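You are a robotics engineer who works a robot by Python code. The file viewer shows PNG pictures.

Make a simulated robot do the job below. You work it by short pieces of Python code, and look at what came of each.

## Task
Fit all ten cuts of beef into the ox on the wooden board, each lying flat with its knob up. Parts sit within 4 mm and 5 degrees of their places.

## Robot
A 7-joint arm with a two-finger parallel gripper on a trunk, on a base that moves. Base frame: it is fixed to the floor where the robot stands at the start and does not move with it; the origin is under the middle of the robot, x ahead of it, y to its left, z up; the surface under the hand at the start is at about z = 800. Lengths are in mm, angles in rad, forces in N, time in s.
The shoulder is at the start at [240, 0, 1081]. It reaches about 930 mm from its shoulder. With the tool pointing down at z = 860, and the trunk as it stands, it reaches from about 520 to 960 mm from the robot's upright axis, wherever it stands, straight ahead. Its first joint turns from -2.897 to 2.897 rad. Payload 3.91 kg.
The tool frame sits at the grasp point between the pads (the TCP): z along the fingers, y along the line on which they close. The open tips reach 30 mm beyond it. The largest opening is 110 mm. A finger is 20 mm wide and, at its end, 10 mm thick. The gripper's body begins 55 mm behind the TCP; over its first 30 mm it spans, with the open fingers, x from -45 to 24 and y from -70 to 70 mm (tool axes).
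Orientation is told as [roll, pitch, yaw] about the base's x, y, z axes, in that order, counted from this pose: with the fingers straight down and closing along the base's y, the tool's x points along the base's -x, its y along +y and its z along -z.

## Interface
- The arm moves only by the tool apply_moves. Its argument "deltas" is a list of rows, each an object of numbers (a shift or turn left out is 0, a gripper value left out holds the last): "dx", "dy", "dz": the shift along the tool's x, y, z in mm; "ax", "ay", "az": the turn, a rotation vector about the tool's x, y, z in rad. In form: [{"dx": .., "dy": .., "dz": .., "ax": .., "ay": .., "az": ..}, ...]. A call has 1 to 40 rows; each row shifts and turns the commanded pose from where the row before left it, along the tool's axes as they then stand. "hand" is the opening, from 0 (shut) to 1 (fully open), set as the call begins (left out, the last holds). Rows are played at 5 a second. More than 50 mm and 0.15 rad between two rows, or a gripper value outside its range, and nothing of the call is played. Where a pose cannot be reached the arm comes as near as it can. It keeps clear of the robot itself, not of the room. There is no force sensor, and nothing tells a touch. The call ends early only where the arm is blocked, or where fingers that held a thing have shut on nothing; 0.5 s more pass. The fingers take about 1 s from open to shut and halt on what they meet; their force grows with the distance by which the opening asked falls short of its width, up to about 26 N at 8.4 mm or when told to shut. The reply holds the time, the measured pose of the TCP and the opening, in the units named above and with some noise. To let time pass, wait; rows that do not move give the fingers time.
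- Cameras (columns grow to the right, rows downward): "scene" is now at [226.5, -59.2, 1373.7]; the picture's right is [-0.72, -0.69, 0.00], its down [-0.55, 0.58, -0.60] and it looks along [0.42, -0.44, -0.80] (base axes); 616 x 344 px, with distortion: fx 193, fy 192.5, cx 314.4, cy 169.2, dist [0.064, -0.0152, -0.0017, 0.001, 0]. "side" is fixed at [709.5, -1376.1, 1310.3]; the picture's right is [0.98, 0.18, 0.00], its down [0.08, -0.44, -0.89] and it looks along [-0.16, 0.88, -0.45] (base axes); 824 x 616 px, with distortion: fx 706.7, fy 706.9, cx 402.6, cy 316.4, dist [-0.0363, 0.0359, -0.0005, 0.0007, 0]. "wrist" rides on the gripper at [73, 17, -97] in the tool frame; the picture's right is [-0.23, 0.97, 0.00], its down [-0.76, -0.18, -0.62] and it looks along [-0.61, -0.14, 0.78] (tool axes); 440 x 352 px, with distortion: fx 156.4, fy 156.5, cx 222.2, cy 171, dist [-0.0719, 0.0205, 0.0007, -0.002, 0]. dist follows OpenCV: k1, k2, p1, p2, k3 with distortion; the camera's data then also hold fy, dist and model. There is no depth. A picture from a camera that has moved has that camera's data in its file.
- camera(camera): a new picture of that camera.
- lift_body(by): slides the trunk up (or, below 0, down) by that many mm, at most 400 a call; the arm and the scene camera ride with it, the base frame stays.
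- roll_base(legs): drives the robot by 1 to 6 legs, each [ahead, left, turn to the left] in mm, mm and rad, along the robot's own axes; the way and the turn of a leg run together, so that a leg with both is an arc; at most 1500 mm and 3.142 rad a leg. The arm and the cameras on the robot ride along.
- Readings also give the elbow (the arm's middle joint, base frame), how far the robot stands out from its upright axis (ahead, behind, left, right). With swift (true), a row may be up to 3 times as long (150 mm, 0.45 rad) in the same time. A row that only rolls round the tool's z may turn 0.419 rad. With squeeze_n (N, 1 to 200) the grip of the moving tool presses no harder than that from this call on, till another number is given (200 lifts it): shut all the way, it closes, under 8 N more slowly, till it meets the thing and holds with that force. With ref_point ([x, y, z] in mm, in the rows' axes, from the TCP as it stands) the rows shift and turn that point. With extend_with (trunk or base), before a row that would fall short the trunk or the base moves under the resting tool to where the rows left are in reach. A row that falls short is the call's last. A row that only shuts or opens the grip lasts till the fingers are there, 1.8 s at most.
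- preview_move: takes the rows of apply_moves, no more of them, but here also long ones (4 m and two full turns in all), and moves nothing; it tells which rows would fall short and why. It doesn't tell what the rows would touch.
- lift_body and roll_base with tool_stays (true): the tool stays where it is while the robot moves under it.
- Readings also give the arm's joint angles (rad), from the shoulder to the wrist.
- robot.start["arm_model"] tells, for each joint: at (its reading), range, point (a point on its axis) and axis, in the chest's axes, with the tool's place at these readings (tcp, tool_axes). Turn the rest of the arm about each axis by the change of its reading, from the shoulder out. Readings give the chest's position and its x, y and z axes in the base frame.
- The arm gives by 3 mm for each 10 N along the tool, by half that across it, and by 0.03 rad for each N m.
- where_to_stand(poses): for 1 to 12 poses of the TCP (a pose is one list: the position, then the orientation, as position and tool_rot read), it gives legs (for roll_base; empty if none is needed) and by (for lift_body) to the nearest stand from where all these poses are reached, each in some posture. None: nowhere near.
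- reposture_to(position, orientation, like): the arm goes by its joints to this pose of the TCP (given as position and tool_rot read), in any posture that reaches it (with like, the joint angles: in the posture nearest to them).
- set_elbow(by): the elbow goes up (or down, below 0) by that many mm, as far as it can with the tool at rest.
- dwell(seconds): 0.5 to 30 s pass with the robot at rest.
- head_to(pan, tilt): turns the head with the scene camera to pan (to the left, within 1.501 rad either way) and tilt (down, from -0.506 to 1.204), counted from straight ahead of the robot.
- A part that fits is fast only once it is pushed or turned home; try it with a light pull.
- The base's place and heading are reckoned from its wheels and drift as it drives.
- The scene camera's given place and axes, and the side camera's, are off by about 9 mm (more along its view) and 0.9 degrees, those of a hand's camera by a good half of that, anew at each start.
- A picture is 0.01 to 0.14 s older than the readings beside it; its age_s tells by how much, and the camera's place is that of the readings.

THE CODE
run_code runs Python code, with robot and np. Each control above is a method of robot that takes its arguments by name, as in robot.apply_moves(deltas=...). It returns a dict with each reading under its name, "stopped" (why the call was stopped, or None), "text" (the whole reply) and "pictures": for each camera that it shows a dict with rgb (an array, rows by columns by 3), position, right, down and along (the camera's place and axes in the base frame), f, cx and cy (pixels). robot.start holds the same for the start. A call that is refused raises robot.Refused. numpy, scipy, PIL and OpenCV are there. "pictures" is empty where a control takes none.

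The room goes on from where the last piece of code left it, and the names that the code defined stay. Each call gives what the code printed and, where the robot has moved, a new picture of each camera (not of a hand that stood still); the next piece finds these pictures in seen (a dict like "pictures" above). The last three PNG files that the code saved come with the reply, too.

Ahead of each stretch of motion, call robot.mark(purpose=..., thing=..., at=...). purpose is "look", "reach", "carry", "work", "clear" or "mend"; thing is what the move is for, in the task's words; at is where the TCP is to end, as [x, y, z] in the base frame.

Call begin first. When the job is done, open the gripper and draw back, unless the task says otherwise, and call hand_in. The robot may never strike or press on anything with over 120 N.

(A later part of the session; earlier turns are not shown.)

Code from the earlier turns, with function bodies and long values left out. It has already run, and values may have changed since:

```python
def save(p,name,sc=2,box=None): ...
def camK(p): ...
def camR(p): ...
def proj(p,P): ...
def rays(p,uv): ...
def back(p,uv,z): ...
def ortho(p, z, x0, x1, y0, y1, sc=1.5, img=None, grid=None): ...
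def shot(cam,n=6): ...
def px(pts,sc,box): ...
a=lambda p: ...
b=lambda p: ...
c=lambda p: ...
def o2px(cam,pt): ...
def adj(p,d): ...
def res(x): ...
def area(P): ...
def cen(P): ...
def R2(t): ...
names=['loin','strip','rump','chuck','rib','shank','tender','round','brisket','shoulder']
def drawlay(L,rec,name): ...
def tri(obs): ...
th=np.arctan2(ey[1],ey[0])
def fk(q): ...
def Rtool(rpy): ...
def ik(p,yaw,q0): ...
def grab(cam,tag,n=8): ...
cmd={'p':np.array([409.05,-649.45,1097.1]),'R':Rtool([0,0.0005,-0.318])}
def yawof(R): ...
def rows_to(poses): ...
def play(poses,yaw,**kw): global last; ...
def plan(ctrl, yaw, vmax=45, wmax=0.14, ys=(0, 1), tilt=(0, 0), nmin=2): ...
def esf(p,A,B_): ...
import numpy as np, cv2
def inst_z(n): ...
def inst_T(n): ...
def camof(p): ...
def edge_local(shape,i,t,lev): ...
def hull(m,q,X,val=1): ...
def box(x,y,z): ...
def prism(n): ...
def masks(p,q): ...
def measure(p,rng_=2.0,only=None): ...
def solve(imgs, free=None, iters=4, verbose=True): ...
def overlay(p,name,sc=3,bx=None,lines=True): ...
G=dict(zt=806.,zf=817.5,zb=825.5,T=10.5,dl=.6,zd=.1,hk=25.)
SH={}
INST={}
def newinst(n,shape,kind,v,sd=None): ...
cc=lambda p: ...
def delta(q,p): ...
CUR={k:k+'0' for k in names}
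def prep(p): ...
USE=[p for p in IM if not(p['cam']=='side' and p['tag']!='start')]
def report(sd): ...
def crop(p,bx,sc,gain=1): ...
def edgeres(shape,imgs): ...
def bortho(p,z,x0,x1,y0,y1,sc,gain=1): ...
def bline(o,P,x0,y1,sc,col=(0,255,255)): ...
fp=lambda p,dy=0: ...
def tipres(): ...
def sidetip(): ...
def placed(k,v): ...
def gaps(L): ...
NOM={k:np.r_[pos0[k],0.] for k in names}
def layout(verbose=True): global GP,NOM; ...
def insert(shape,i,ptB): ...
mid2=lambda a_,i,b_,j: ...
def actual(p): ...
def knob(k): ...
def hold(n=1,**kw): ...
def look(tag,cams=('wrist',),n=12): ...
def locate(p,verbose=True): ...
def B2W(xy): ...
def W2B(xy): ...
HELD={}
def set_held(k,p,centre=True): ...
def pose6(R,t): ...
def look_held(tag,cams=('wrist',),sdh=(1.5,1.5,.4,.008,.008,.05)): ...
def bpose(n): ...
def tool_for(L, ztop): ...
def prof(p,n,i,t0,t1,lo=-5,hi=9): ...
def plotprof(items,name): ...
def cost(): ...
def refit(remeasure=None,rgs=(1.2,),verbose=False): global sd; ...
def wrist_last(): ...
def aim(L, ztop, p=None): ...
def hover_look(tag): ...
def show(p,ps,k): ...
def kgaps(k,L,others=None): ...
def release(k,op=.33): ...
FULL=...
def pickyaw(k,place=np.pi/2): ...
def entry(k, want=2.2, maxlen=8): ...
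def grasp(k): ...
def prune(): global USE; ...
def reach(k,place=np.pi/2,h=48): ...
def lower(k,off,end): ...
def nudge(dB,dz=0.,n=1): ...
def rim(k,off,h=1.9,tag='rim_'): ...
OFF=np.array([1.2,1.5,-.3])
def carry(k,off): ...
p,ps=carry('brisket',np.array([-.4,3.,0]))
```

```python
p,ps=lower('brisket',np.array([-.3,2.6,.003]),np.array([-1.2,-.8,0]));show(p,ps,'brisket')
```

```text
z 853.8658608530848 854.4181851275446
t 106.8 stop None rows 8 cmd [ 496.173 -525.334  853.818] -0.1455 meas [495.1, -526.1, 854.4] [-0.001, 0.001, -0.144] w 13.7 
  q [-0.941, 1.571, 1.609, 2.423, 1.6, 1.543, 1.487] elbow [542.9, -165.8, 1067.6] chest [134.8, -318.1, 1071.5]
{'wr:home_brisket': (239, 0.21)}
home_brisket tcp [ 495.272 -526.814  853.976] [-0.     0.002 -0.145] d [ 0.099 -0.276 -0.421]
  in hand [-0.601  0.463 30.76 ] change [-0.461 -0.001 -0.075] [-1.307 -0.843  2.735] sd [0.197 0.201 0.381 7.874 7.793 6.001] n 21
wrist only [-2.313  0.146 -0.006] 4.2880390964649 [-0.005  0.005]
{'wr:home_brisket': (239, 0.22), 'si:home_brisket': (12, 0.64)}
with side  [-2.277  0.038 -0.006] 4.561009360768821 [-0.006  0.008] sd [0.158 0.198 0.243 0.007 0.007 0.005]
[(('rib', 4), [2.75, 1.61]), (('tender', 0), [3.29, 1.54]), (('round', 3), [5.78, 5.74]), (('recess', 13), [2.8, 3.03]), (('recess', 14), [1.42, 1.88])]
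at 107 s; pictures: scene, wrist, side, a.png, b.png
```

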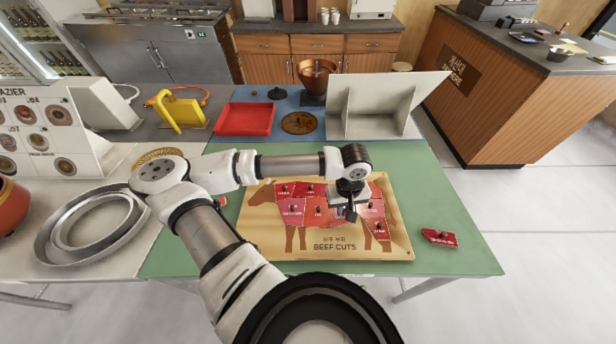

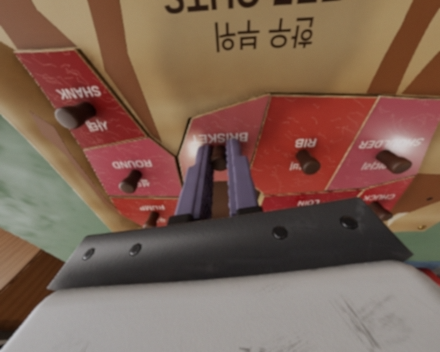

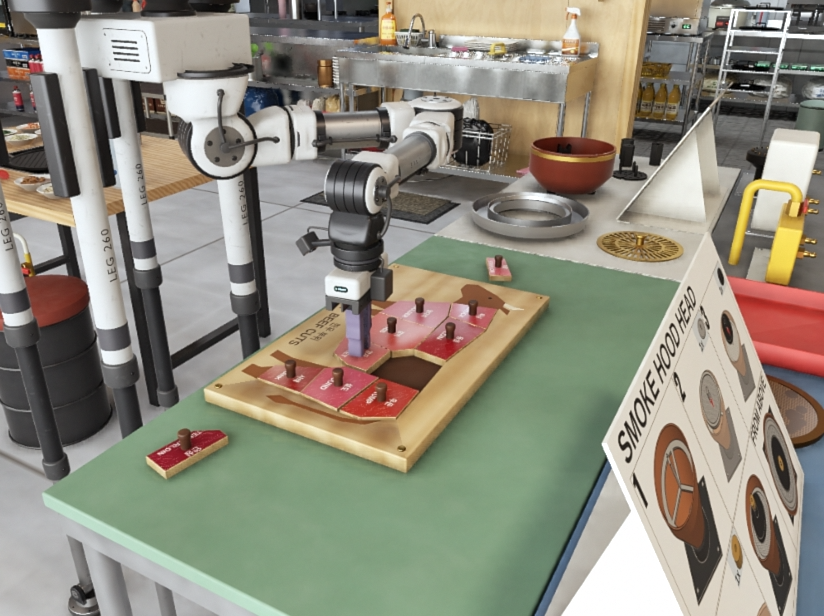

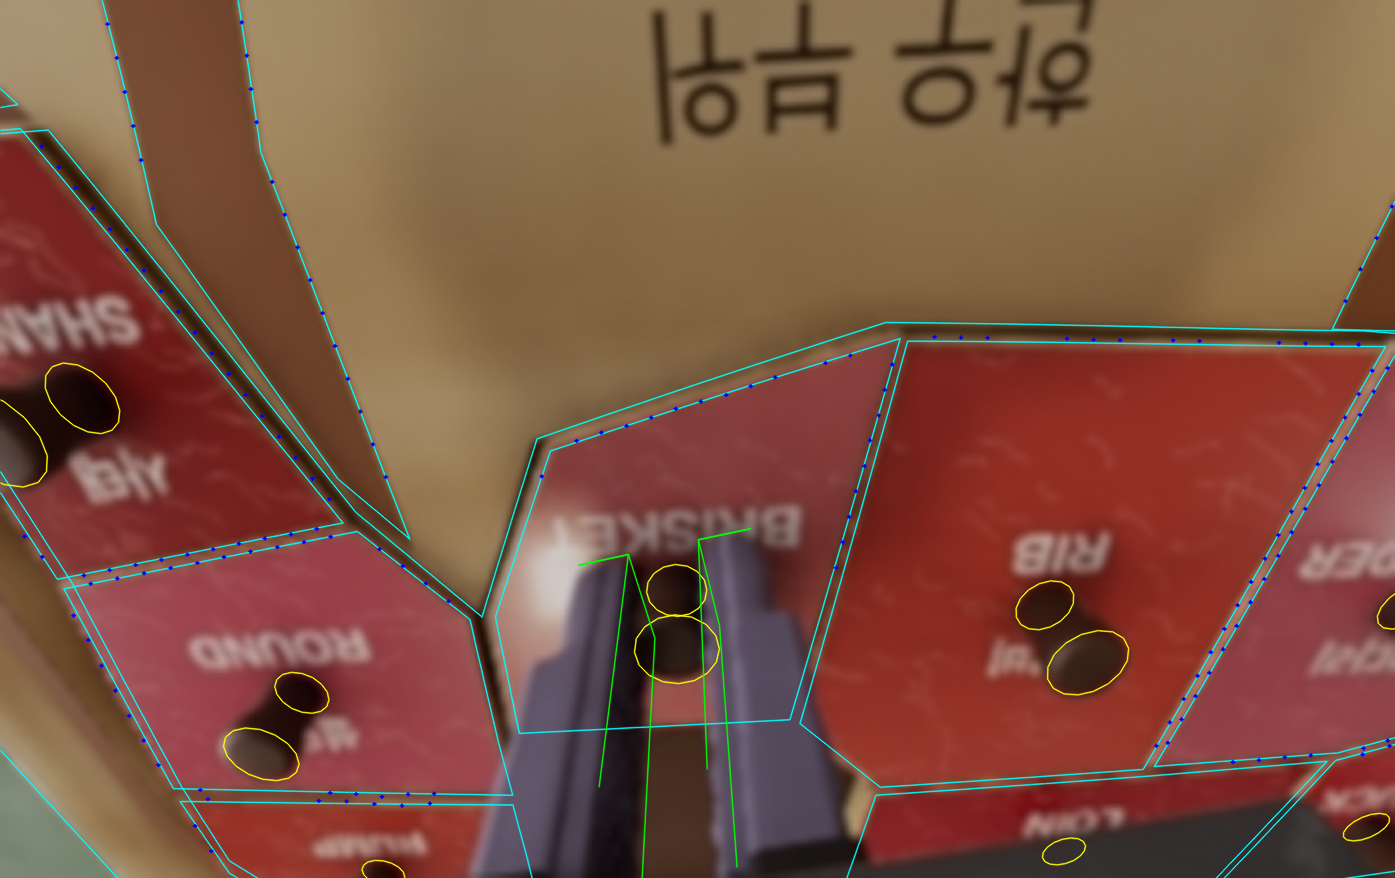

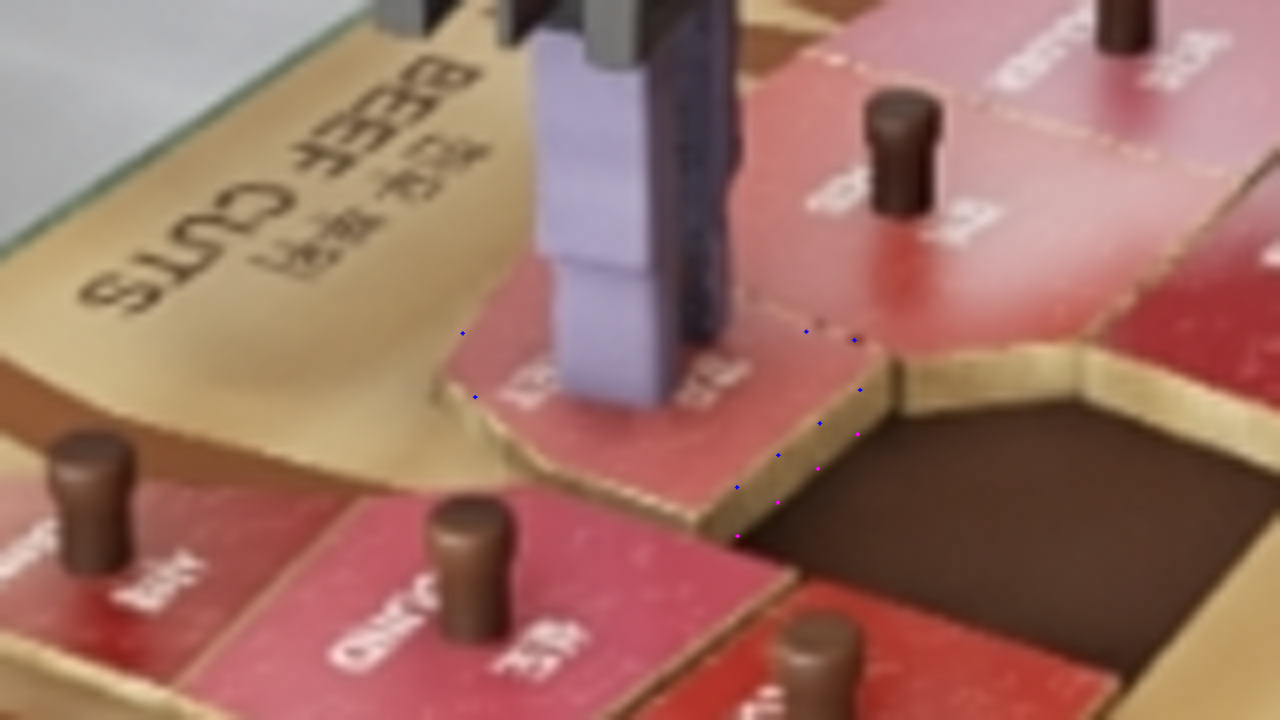

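```python
nudge([1.4,-1.0],dz=.3,n=2)
p,ps=hover_look('home_brisket2');print(kgaps('brisket',bpose(CUR['brisket'])));prune();show(p,ps,'brisket')
for pl in(20,45,70):
    k='strip';print(pl,np.degrees(pickyaw(k,np.radians(pl))-th),np.degrees(pickyaw('tender',np.radians(pl))-th))
```

```text
t 107.7 stop None rows 2 cmd [ 494.792 -526.361  854.118] -0.1455 meas [495.6, -527.4, 854.2] [-0.003, -0.004, -0.144] w 13.7 
  q [-0.939, 1.573, 1.609, 2.424, 1.602, 1.545, 1.482] elbow [543.2, -165.9, 1069.9] chest [134.9, -318.0, 1071.5]
{'wr:home_brisket2': (240, 0.22)}
home_brisket2 tcp [ 494.414 -527.11   854.011] [ 0.    -0.001 -0.144] d [-1.033  0.225 -0.157]
  in hand [-0.437  1.441 30.675] change [-0.296  0.977 -0.159] [  0.098   1.529 -13.585] sd [0.199 0.194 0.381 7.869 7.805 6.372] n 24
wrist only [-2.744 -0.832  0.011] 4.409629770225138 [-0.006  0.005]
{'wr:home_brisket2': (240, 0.22), 'si:home_brisket2': (11, 0.72)}
with side  [-2.726 -0.802  0.011] 4.476961192560452 [-0.005  0.001] sd [0.157 0.194 0.254 0.007 0.007 0.006]
[(('rib', 4), [1.93, 2.17]), (('tender', 0), [3.45, 2.69]), (('round', 3), [6.3, 6.78]), (('recess', 13), [3.16, 2.77]), (('recess', 14), [0.92, 0.37])]
20 48.105835178205695 10.888588624248255
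45 73.1058351782057 35.88858862424825
70 98.1058351782057 60.88858862424825
at 108 s; pictures: scene, wrist, side, a.png, b.png
```

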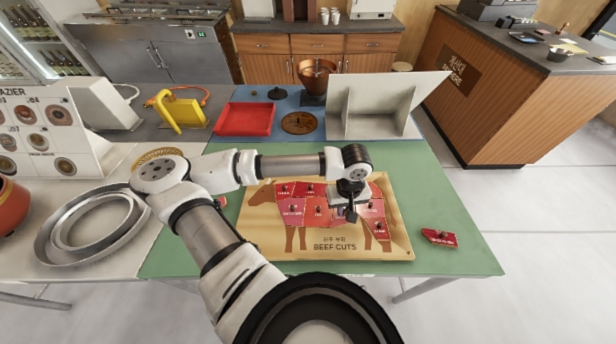

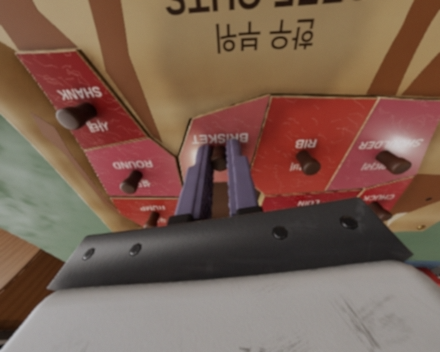

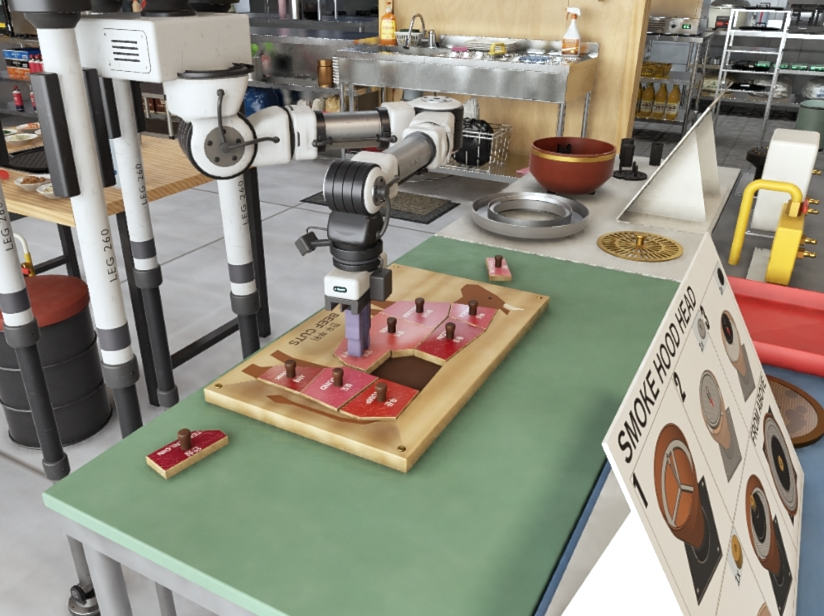

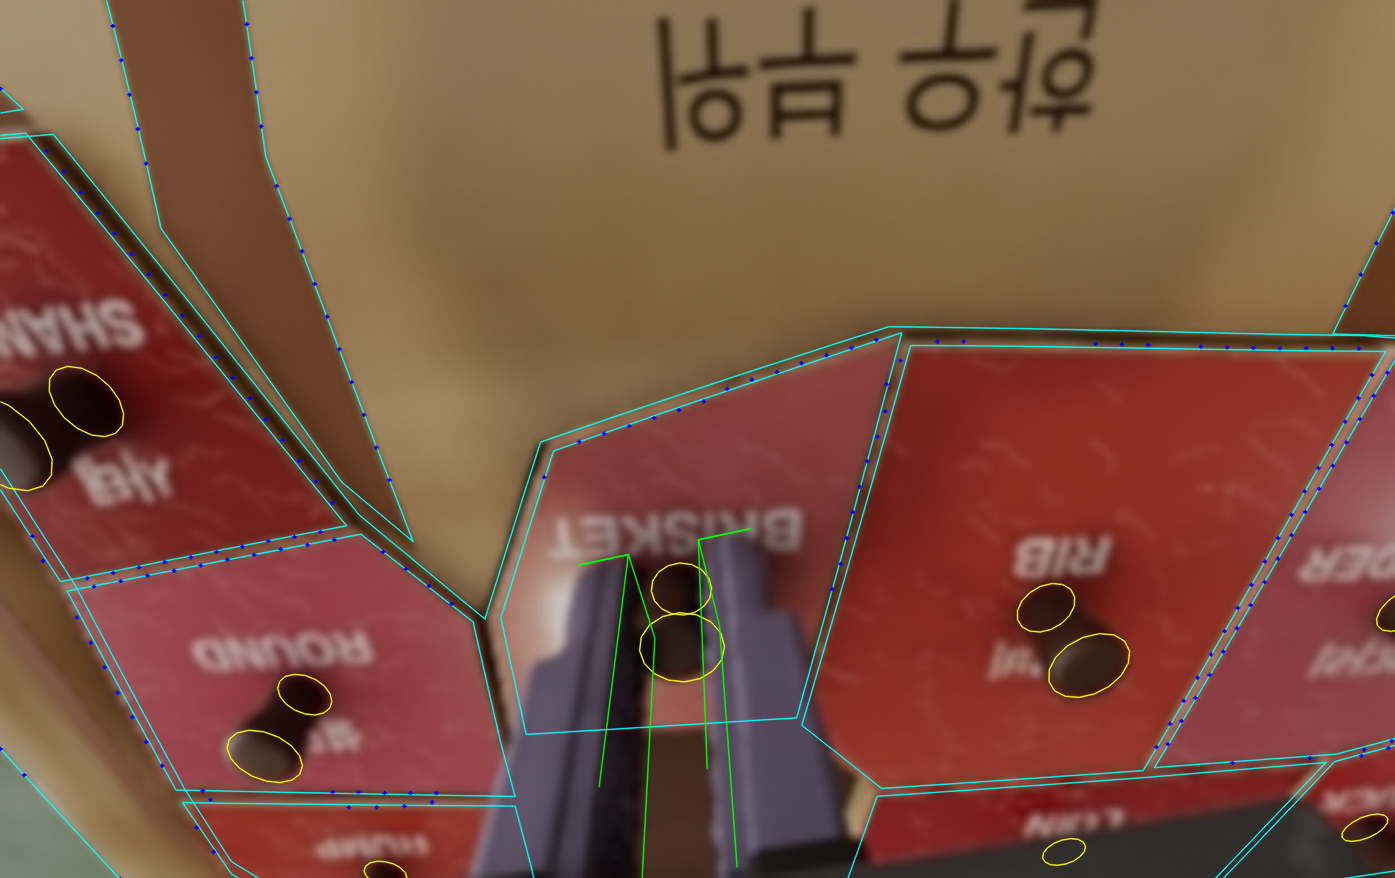

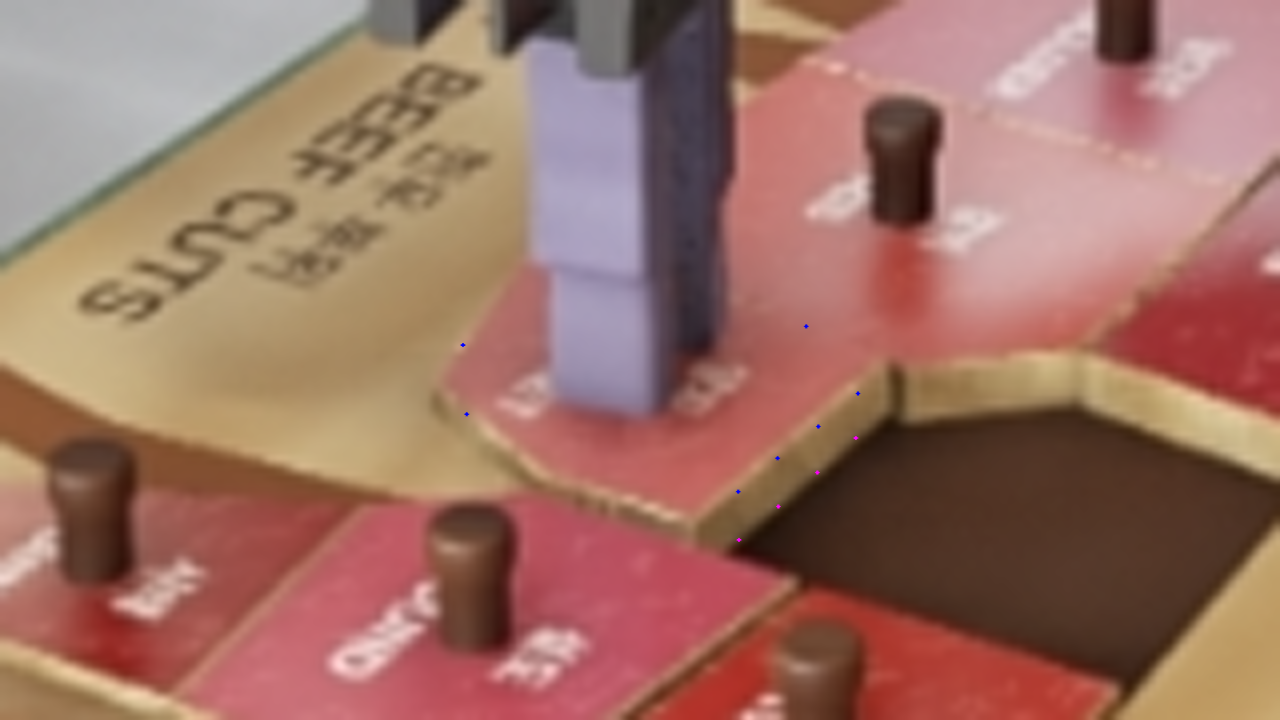

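```python
q=camof(wrist_last());INST[CUR['brisket']]['v'][:]=pose6(q['Rw']@HELD['R'],q['Rw']@HELD['t']+q['tcp'])
p,ps=release('brisket')
p=reach('tender',np.radians(75))
def grasp(k):
    p=wrist_last();tp,e=actual(p);tgt=knob(k)+[0,0,33.8];d=cmd['p']-tp;tc=tgt+.5*(d+OFF)
    r=play(plan([np.r_[tc[:2],tc[2]+30],tc],cmd['yaw'],vmax=22),cmd['yaw']);assert 'out of reach' not in r['text'],r['text']
    p,=look('at_'+k);locate(p);USE.append(p);tp,e=actual(p);print('off knob',tp-tgt);assert np.abs(tp-tgt).max()<2.6
    set_held(k,p);r=hold(1,hand=0.);assert 11<r['width']<16
grasp('tender');p,ps=carry('tender',np.array([-.6,3.,0]));show(p,ps,'tender')
for k in names:
    if INST[CUR[k]]['kind']=='placed': print(k,bpose(CUR[k])-NOM[k])
```

```text
t 108.4 stop None rows 1 cmd [ 494.792 -526.361  854.118] -0.1455 meas [492.3, -527.0, 852.6] [0.001, -0.003, -0.145] w 36.0 
  q [-0.935, 1.571, 1.613, 2.426, 1.606, 1.543, 1.477] elbow [542.0, -166.9, 1069.5] chest [134.7, -318.1, 1071.4]
{'wr:rel_brisket': (238, 0.2), 'si:rel_brisket': (7, 0.26)}
released brisket [-1.742 -1.082  0.004] top over board 5.399674432471784 tilt [-0.007  0.039] sd [0.222 0.278 0.438 0.011 0.009 0.005] tcp [ 492.884 -528.     852.806] [ 0.001 -0.    -0.145]
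[(('rib', 4), [3.18, 2.81]), (('tender', 0), [4.05, 2.84]), (('round', 3), [5.25, 5.49]), (('recess', 13), [2.0, 1.89]), (('recess', 14), [0.31, 0.21])]
t 110.9 stop None rows 10 cmd [ 348.951 -763.143  891.652] 0.835 meas [348.2, -763.0, 891.7] [0.002, 0.0, 0.836] w 36.0 
  q [-0.058, 1.723, 1.59, 2.054, 1.443, 1.484, -0.002] elbow [563.5, -476.2, 1124.0] chest [135.0, -318.9, 1069.0]
{'wr:pre_tender': (31, 0.25)}
pre_tender d [-0.014 -0.145 -0.845] [-1.259  0.379 -1.811] sd [0.203 0.256 0.357 1.846 1.887 1.088] tcp [ 348.213 -763.497  890.849] [0.001 0.001 0.834]
paint gaps wall, piece [1.138 2.897] rms 0.12575643842799764
t 111.8 stop None rows 3 cmd [ 348.922 -764.004  844.497] 0.835 meas [347.7, -766.4, 844.1] [0.0, 0.001, 0.835] w 36.0 
  q [-0.04, 1.667, 1.688, 2.051, 1.538, 1.422, -0.012] elbow [564.1, -479.7, 1097.6] chest [135.0, -319.0, 1069.0]
{'wr:at_tender': (27, 0.16)}
at_tender d [-0.338  0.876 -0.871] [-0.277 -0.067 -0.256] sd [0.115 0.082 0.272 1.817 1.953 1.719] tcp [ 347.156 -765.798  843.07 ] [0.    0.001 0.835]
off knob [-0.859 -0.787 -1.216]
t 113.6 stop None rows 1 cmd [ 348.922 -764.004  844.497] 0.835 meas [347.7, -766.4, 844.2] [0.0, 0.002, 0.835] w 14.0 
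  q [-0.04, 1.667, 1.686, 2.051, 1.538, 1.422, -0.012] elbow [564.1, -479.7, 1097.6] chest [135.0, -319.0, 1069.0]
t 116.3 stop None rows 11 cmd [ 554.589 -547.693  869.152] 1.002 meas [553.7, -548.5, 869.1] [-0.002, 0.004, 0.999] w 14.0 
  q [-0.881, 1.653, 1.599, 2.229, 1.522, 1.496, 0.48] elbow [549.9, -187.7, 1096.7] chest [135.0, -319.0, 1068.7]
{'wr:hov_tender': (205, 0.29)}
hov_tender tcp [ 553.066 -549.066  868.786] [-0.002  0.002  0.997] d [-0.445 -0.193 -0.545]
  in hand [-1.22   0.454 32.186] change [ 0.118  0.178 -0.396] [5.913 2.714 1.904] sd [0.172 0.102 0.327 6.714 7.549 5.471] n 21
wrist only [-0.377  2.454 -0.007] 17.629064076274744 [-0.008 -0.005]
{'wr:hov_tender': (205, 0.28), 'si:hov_tender': (9, 0.18)}
with side  [-0.437  2.55  -0.007] 17.379237101378976 [-0.005 -0.007] sd [0.164 0.11  0.268 0.006 0.007 0.006]
paint gaps wall, piece [1.054 2.913] rms 0.13648530379299348
hover [-0.482  2.711 -0.005] want [-0.6  3.   0. ] [(('loin', 5), [3.18, 3.1]), (('strip', 3), [0.28, 0.17]), (('rump', 1), [3.83, 3.29]), (('rib', 3), [4.85, 6.42]), (('brisket', 0), [5.91, 6.25]), (('round', 4), [3.51, 3.98])]
at place [(('loin', 5), [3.95, 3.95]), (('strip', 3), [2.78, 3.09]), (('rump', 1), [3.18, 2.79]), (('rib', 3), [3.21, 4.8]), (('brisket', 0), [3.39, 3.43]), (('round', 4), [2.91, 3.26])]
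loin [-1.304  0.698 -0.001]
rump [-0.404  0.223  0.019]
chuck [-0.842  0.475  0.003]
rib [-1.555  0.681 -0.001]
shank [-0.016 -0.606 -0.007]
round [-0.079 -1.169 -0.008]
brisket [-2.37  -0.55  -0.003]
shoulder [-1.152  0.49  -0.003]
at 116 s; pictures: scene, wrist, side, c.png, a.png, b.png
```

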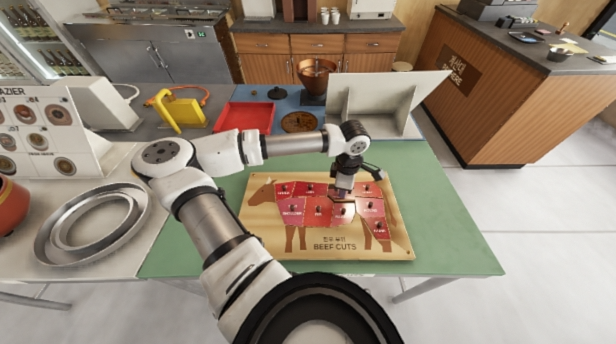

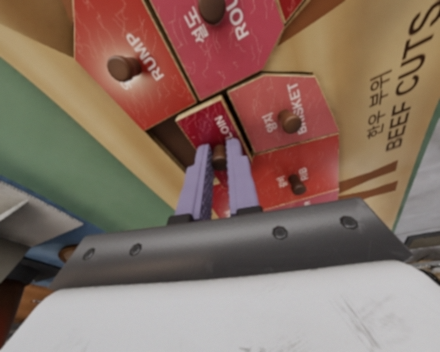

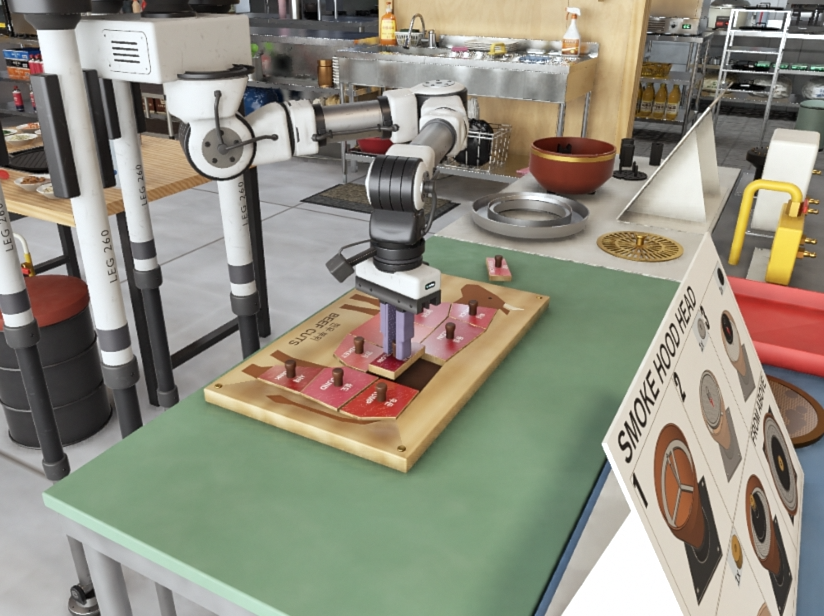

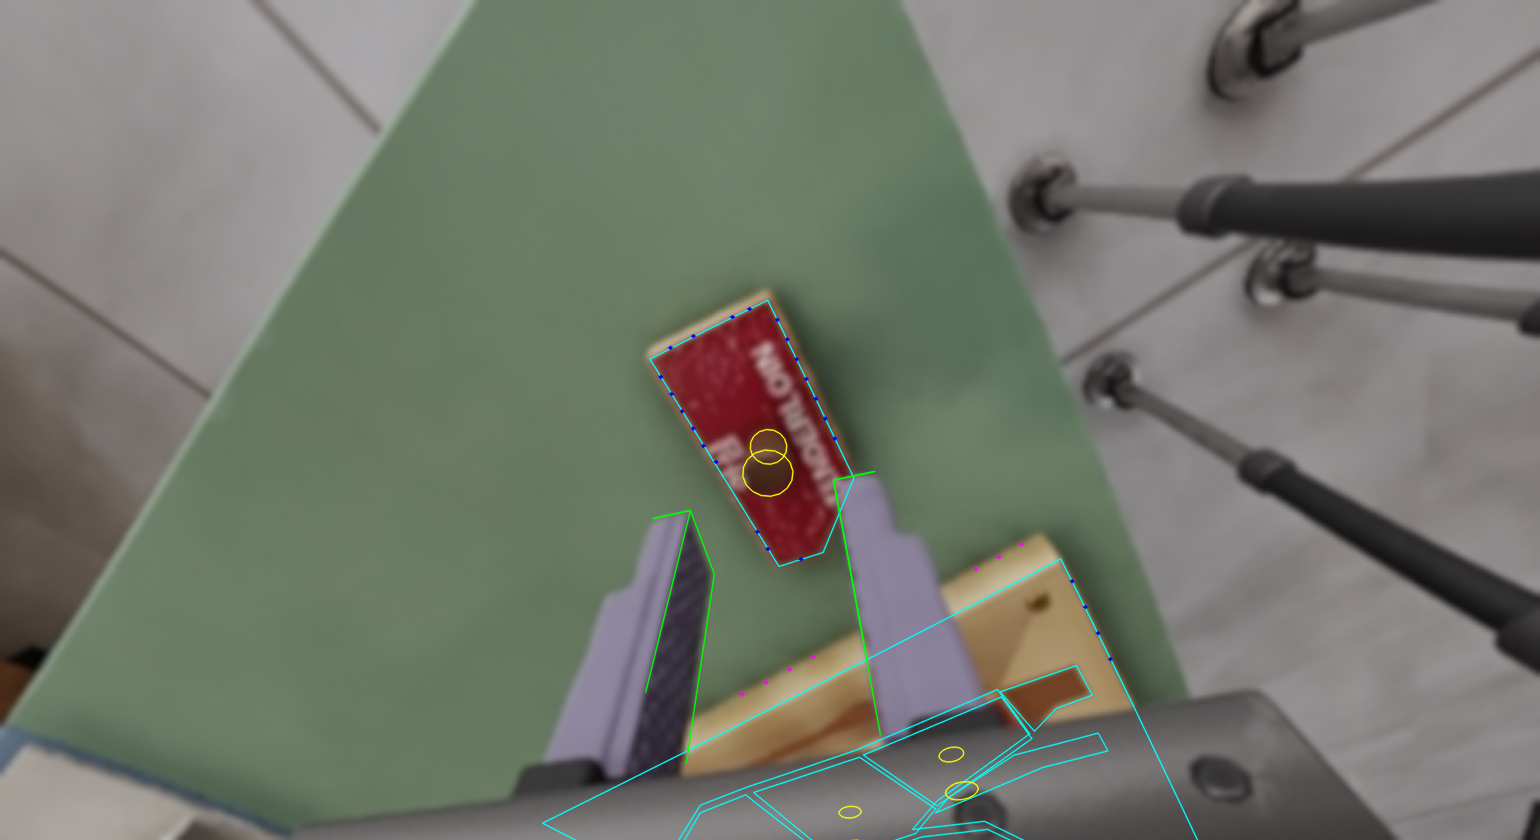

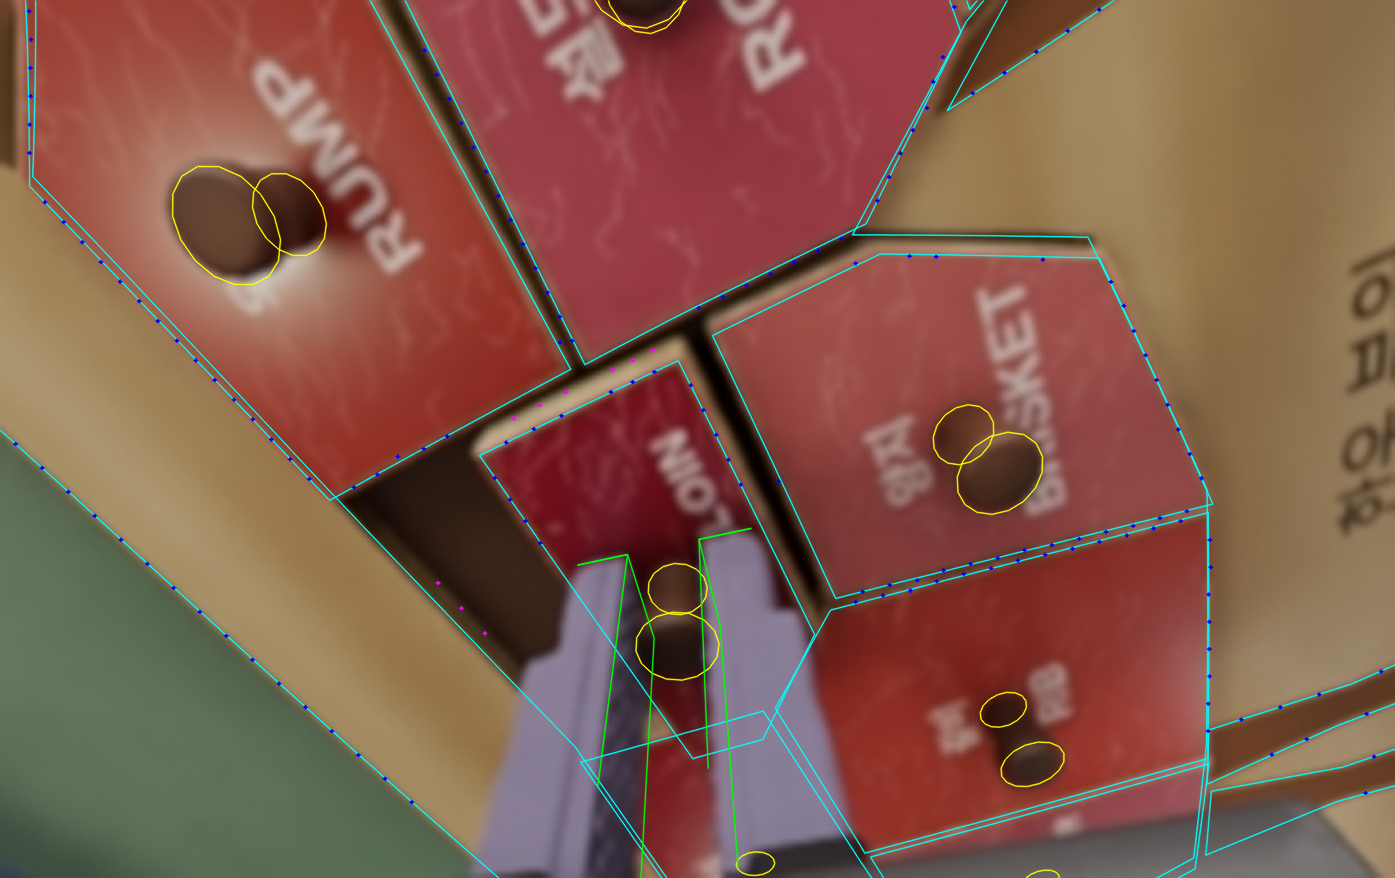

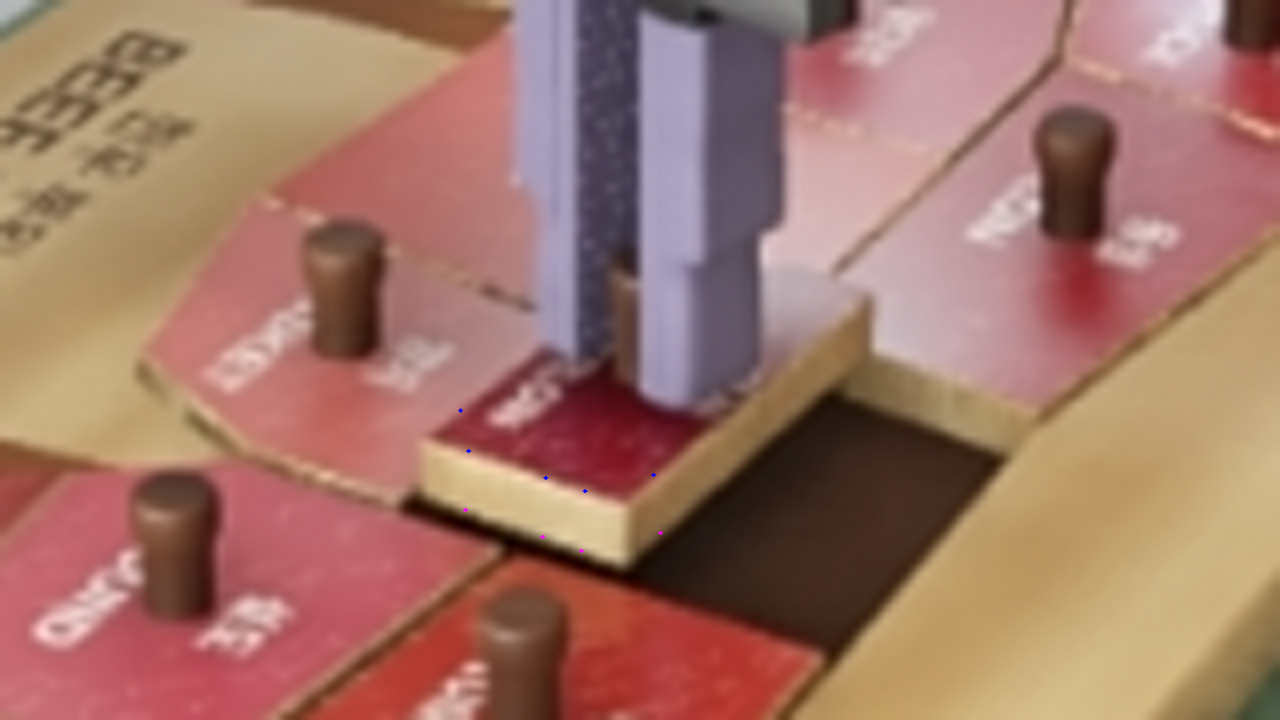

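```python
p,ps=lower('tender',np.array([-.4,2.5,-.003]),np.array([.3,-1.8,0]));show(p,ps,'tender')
q=camof(p);print('by hand',W2B(q['Rw']@HELD['t']+q['tcp'])-NOM['tender'][:2])
```

```text
z 855.3705638147218 855.5656949387605
t 118.0 stop None rows 8 cmd [ 550.173 -547.164  854.966] 1.007 meas [547.1, -547.9, 855.3] [-0.002, 0.003, 1.008] w 14.0 
  q [-0.881, 1.641, 1.63, 2.244, 1.553, 1.478, 0.457] elbow [552.6, -187.1, 1091.7] chest [135.0, -319.0, 1068.7]
{'wr:home_tender': (183, 0.16)}
home_tender tcp [ 548.539 -548.24   855.65 ] [-0.001  0.003  1.006] d [0.908 0.145 0.329]
  in hand [-1.521  0.676 32.261] change [-0.243  0.214 -0.173] [ 2.583  1.58  -1.449] sd [0.277 0.236 0.332 7.205 7.744 9.394] n 12
wrist only [-0.125 -2.248  0.005] 4.38288337340407 [-0.006 -0.005]
{'wr:home_tender': (183, 0.17), 'si:home_tender': (1, 1.22)}
with side  [-0.15  -2.221  0.006] 4.240516854650309 [-0.005 -0.007] sd [0.279 0.239 0.317 0.007 0.008 0.009]
[(('loin', 5), [3.99, 4.08]), (('strip', 3), [4.74, 5.59]), (('rump', 1), [3.23, 2.98]), (('rib', 3), [1.39, 3.06]), (('brisket', 0), [1.4, 1.06]), (('round', 4), [2.95, 3.17])]
by hand [ 0.166 -2.096]
at 118 s; pictures: scene, wrist, side, a.png, b.png
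```

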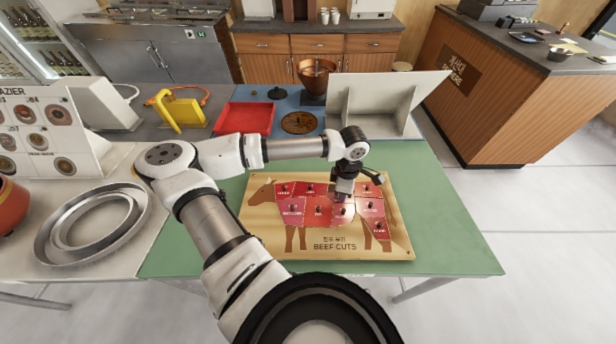

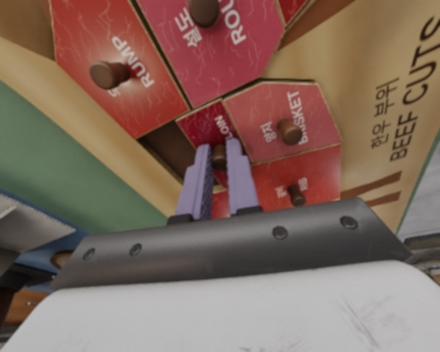

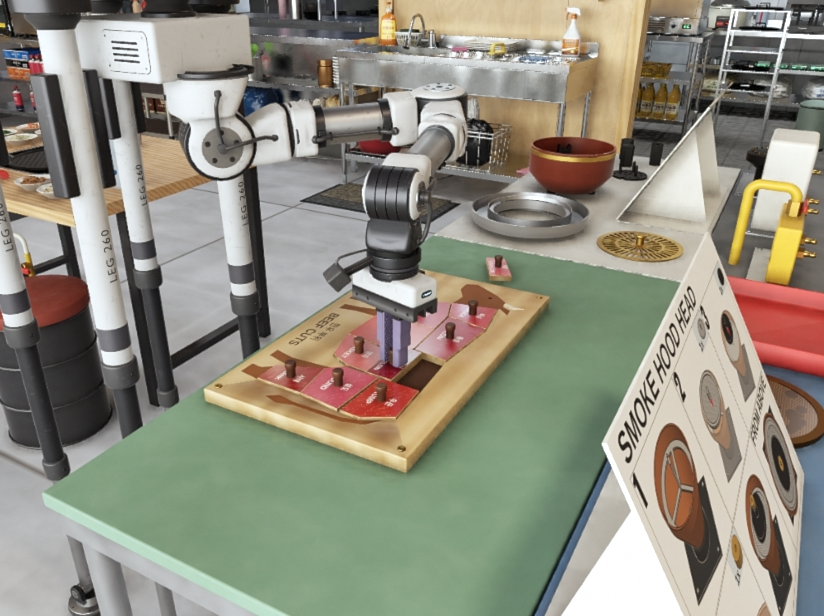

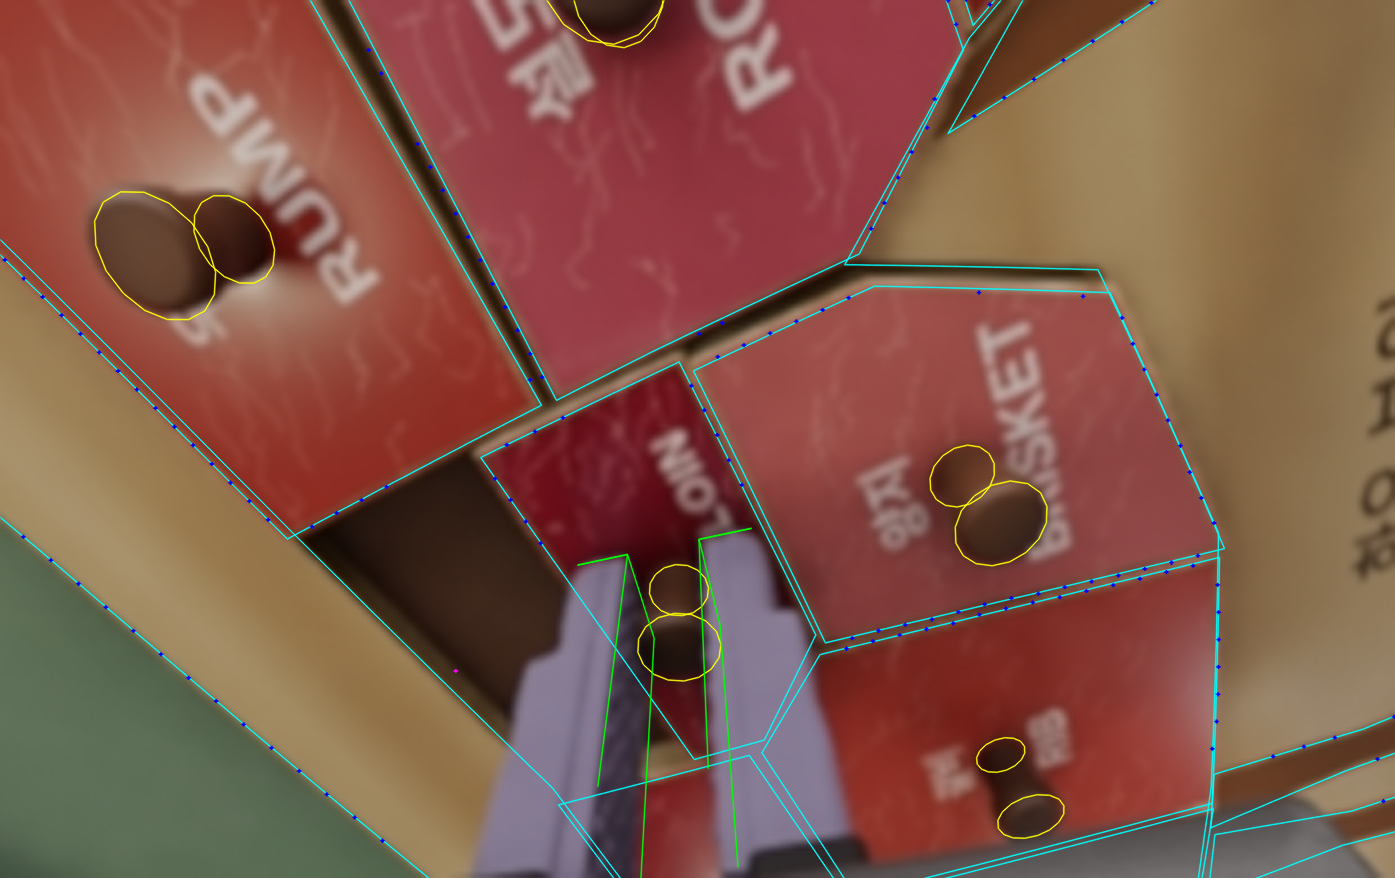

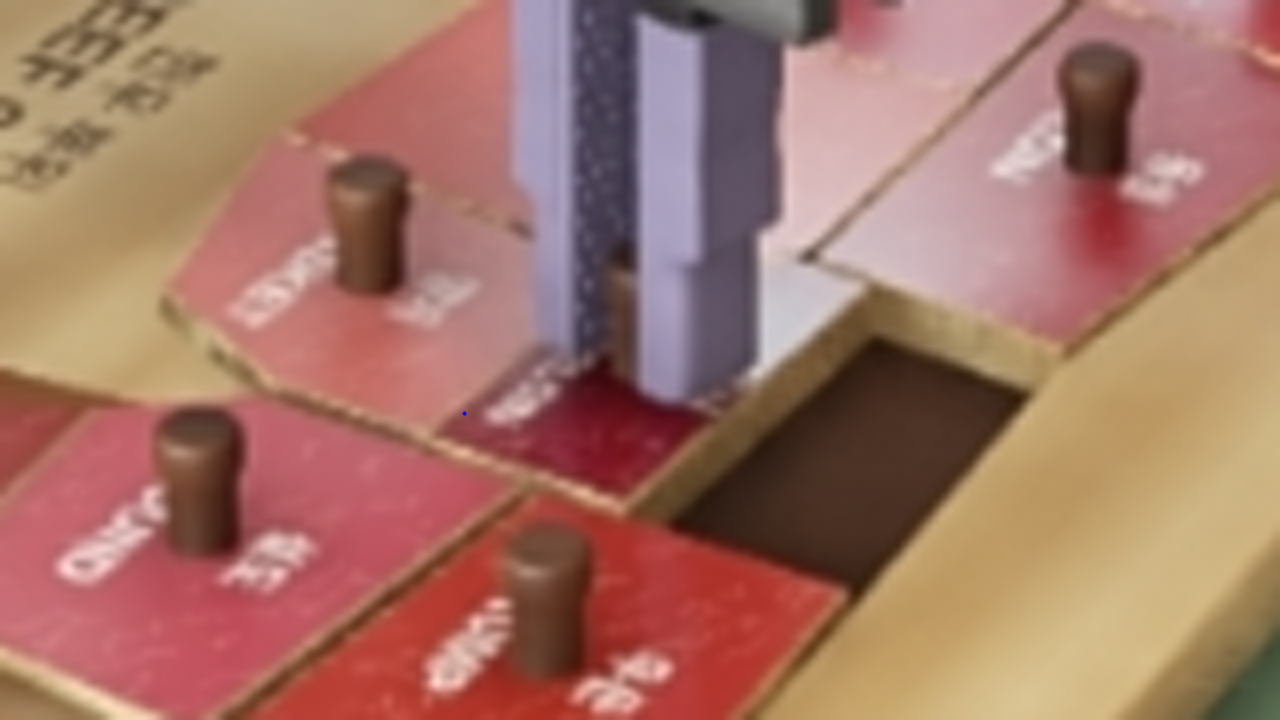

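```python
p,ps=release('tender',.3)
k='strip';pl=np.radians(85);kb=knob(k);yw=pickyaw(k,pl);pre=kb+[0,0,81.5]+OFF;c0=cmd['p']
pp=plan([c0+[0,0,40],c0+[0,0,55],c0+[0,0,65],np.r_[pre[:2],925],pre],yw,ys=(.18,1));pp+=[(pre-[0,0,z],pp[-1][1]) for z in(14,34,48)]
pv=robot.preview_move(deltas=rows_to(pp))['text'];print(pv);assert pv.startswith('every')
p=reach('strip',pl)
grasp('strip');p,ps=carry('strip',np.array([-.6,-1.4,0]));show(p,ps,'strip')
```

```text
t 118.8 stop None rows 1 cmd [ 550.173 -547.164  854.966] 1.007 meas [546.9, -547.9, 855.2] [-0.002, 0.003, 1.008] w 33.0 
  q [-0.881, 1.641, 1.63, 2.244, 1.553, 1.478, 0.457] elbow [552.6, -187.1, 1091.7] chest [135.0, -319.0, 1068.7]
{'wr:rel_tender': (190, 0.15), 'si:rel_tender': (3, 0.34)}
released tender [-0.337 -2.394  0.008] top over board 4.363952089783197 tilt [0.031 0.006] sd [0.191 0.209 0.381 0.009 0.016 0.005] tcp [ 548.45  -548.292  855.553] [-0.001  0.003  1.006]
[(('loin', 5), [3.82, 3.91]), (('strip', 3), [4.87, 5.81]), (('rump', 1), [3.41, 3.18]), (('rib', 3), [1.1, 2.8]), (('brisket', 0), [1.27, 0.86]), (('round', 4), [3.13, 3.33])]
every row is in reach
t 121.8 stop None rows 13 cmd [ 663.633 -137.167  891.747] 1.6551 meas [660.8, -138.5, 893.4] [0.001, 0.003, 1.655] w 33.0 
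  q [-1.716, 1.623, 1.534, 1.88, 1.506, 1.59, 1.002] elbow [325.7, 0.9, 1090.9] chest [134.2, -317.8, 1067.7]
{'wr:pre_strip': (50, 0.15)}
pre_strip d [-0.864  0.349 -0.628] [-0.132 -1.045  0.804] sd [0.186 0.183 0.219 1.796 1.378 0.797] tcp [ 660.059 -138.483  892.761] [0.    0.003 1.657]
paint gaps wall, piece [1.031 2.944] rms 0.14521206062696548
t 122.8 stop None rows 3 cmd [ 664.928 -137.174  843.688] 1.6551 meas [662.7, -136.4, 844.1] [0.001, 0.001, 1.655] w 33.0 
  q [-1.709, 1.567, 1.618, 1.871, 1.587, 1.527, 1.005] elbow [329.1, 0.3, 1064.9] chest [134.3, -317.8, 1067.7]
{'wr:at_strip': (30, 0.16)}
at_strip d [ 0.383 -0.396  0.318] [-0.705 -0.723  0.011] sd [0.129 0.116 0.229 1.827 1.944 1.395] tcp [ 663.479 -137.31   844.27 ] [0.    0.002 1.655]
off knob [ 0.87   1.309 -0.083]
t 124.4 stop None rows 1 cmd [ 664.928 -137.174  843.688] 1.6551 meas [662.5, -136.1, 844.1] [0.0, 0.001, 1.655] w 13.7 
  q [-1.71, 1.567, 1.618, 1.873, 1.587, 1.527, 1.005] elbow [329.1, 0.3, 1064.9] chest [134.3, -317.8, 1067.7]
t 127.6 stop None rows 14 cmd [ 588.473 -558.385  870.313] 1.1732 meas [585.5, -560.0, 870.6] [-0.001, 0.004, 1.175] w 13.7 
  q [-0.843, 1.655, 1.6, 2.117, 1.515, 1.499, 0.379] elbow [555.9, -201.5, 1098.1] chest [133.3, -318.0, 1069.9]
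{'wr:hov_strip': (215, 0.15)}
hov_strip tcp [ 586.587 -560.555  870.511] [-0.     0.002  1.174] d [ 0.912 -0.234  0.323]
  in hand [ 1.317  0.057 34.226] change [ 0.224 -0.189  0.506] [-5.077 -7.538  2.2  ] sd [0.21  0.094 0.335 6.866 7.639 5.995] n 23
wrist only [ 0.619 -1.735 -0.001] 17.292542917209175 [0.009 0.002]
{'wr:hov_strip': (215, 0.15), 'si:hov_strip': (12, 0.35)}
with side  [ 0.729 -1.931 -0.002] 17.775337880231632 [0.003 0.003] sd [0.193 0.111 0.27  0.006 0.007 0.006]
paint gaps wall, piece [1.02  2.951] rms 0.14593603814526013
hover [ 0.774 -1.782 -0.007] want [-0.6 -1.4  0. ] [(('loin', 4), [5.51, 5.28]), (('recess', 4), [2.56, 3.25]), (('rump', 2), [0.9, 1.86]), (('tender', 3), [3.29, 3.29])]
at place [(('loin', 4), [4.43, 4.43]), (('recess', 4), [1.01, 1.13]), (('rump', 2), [1.9, 2.67]), (('tender', 3), [5.33, 4.75])]
at 128 s; pictures: scene, wrist, side, c.png, a.png, b.png
```

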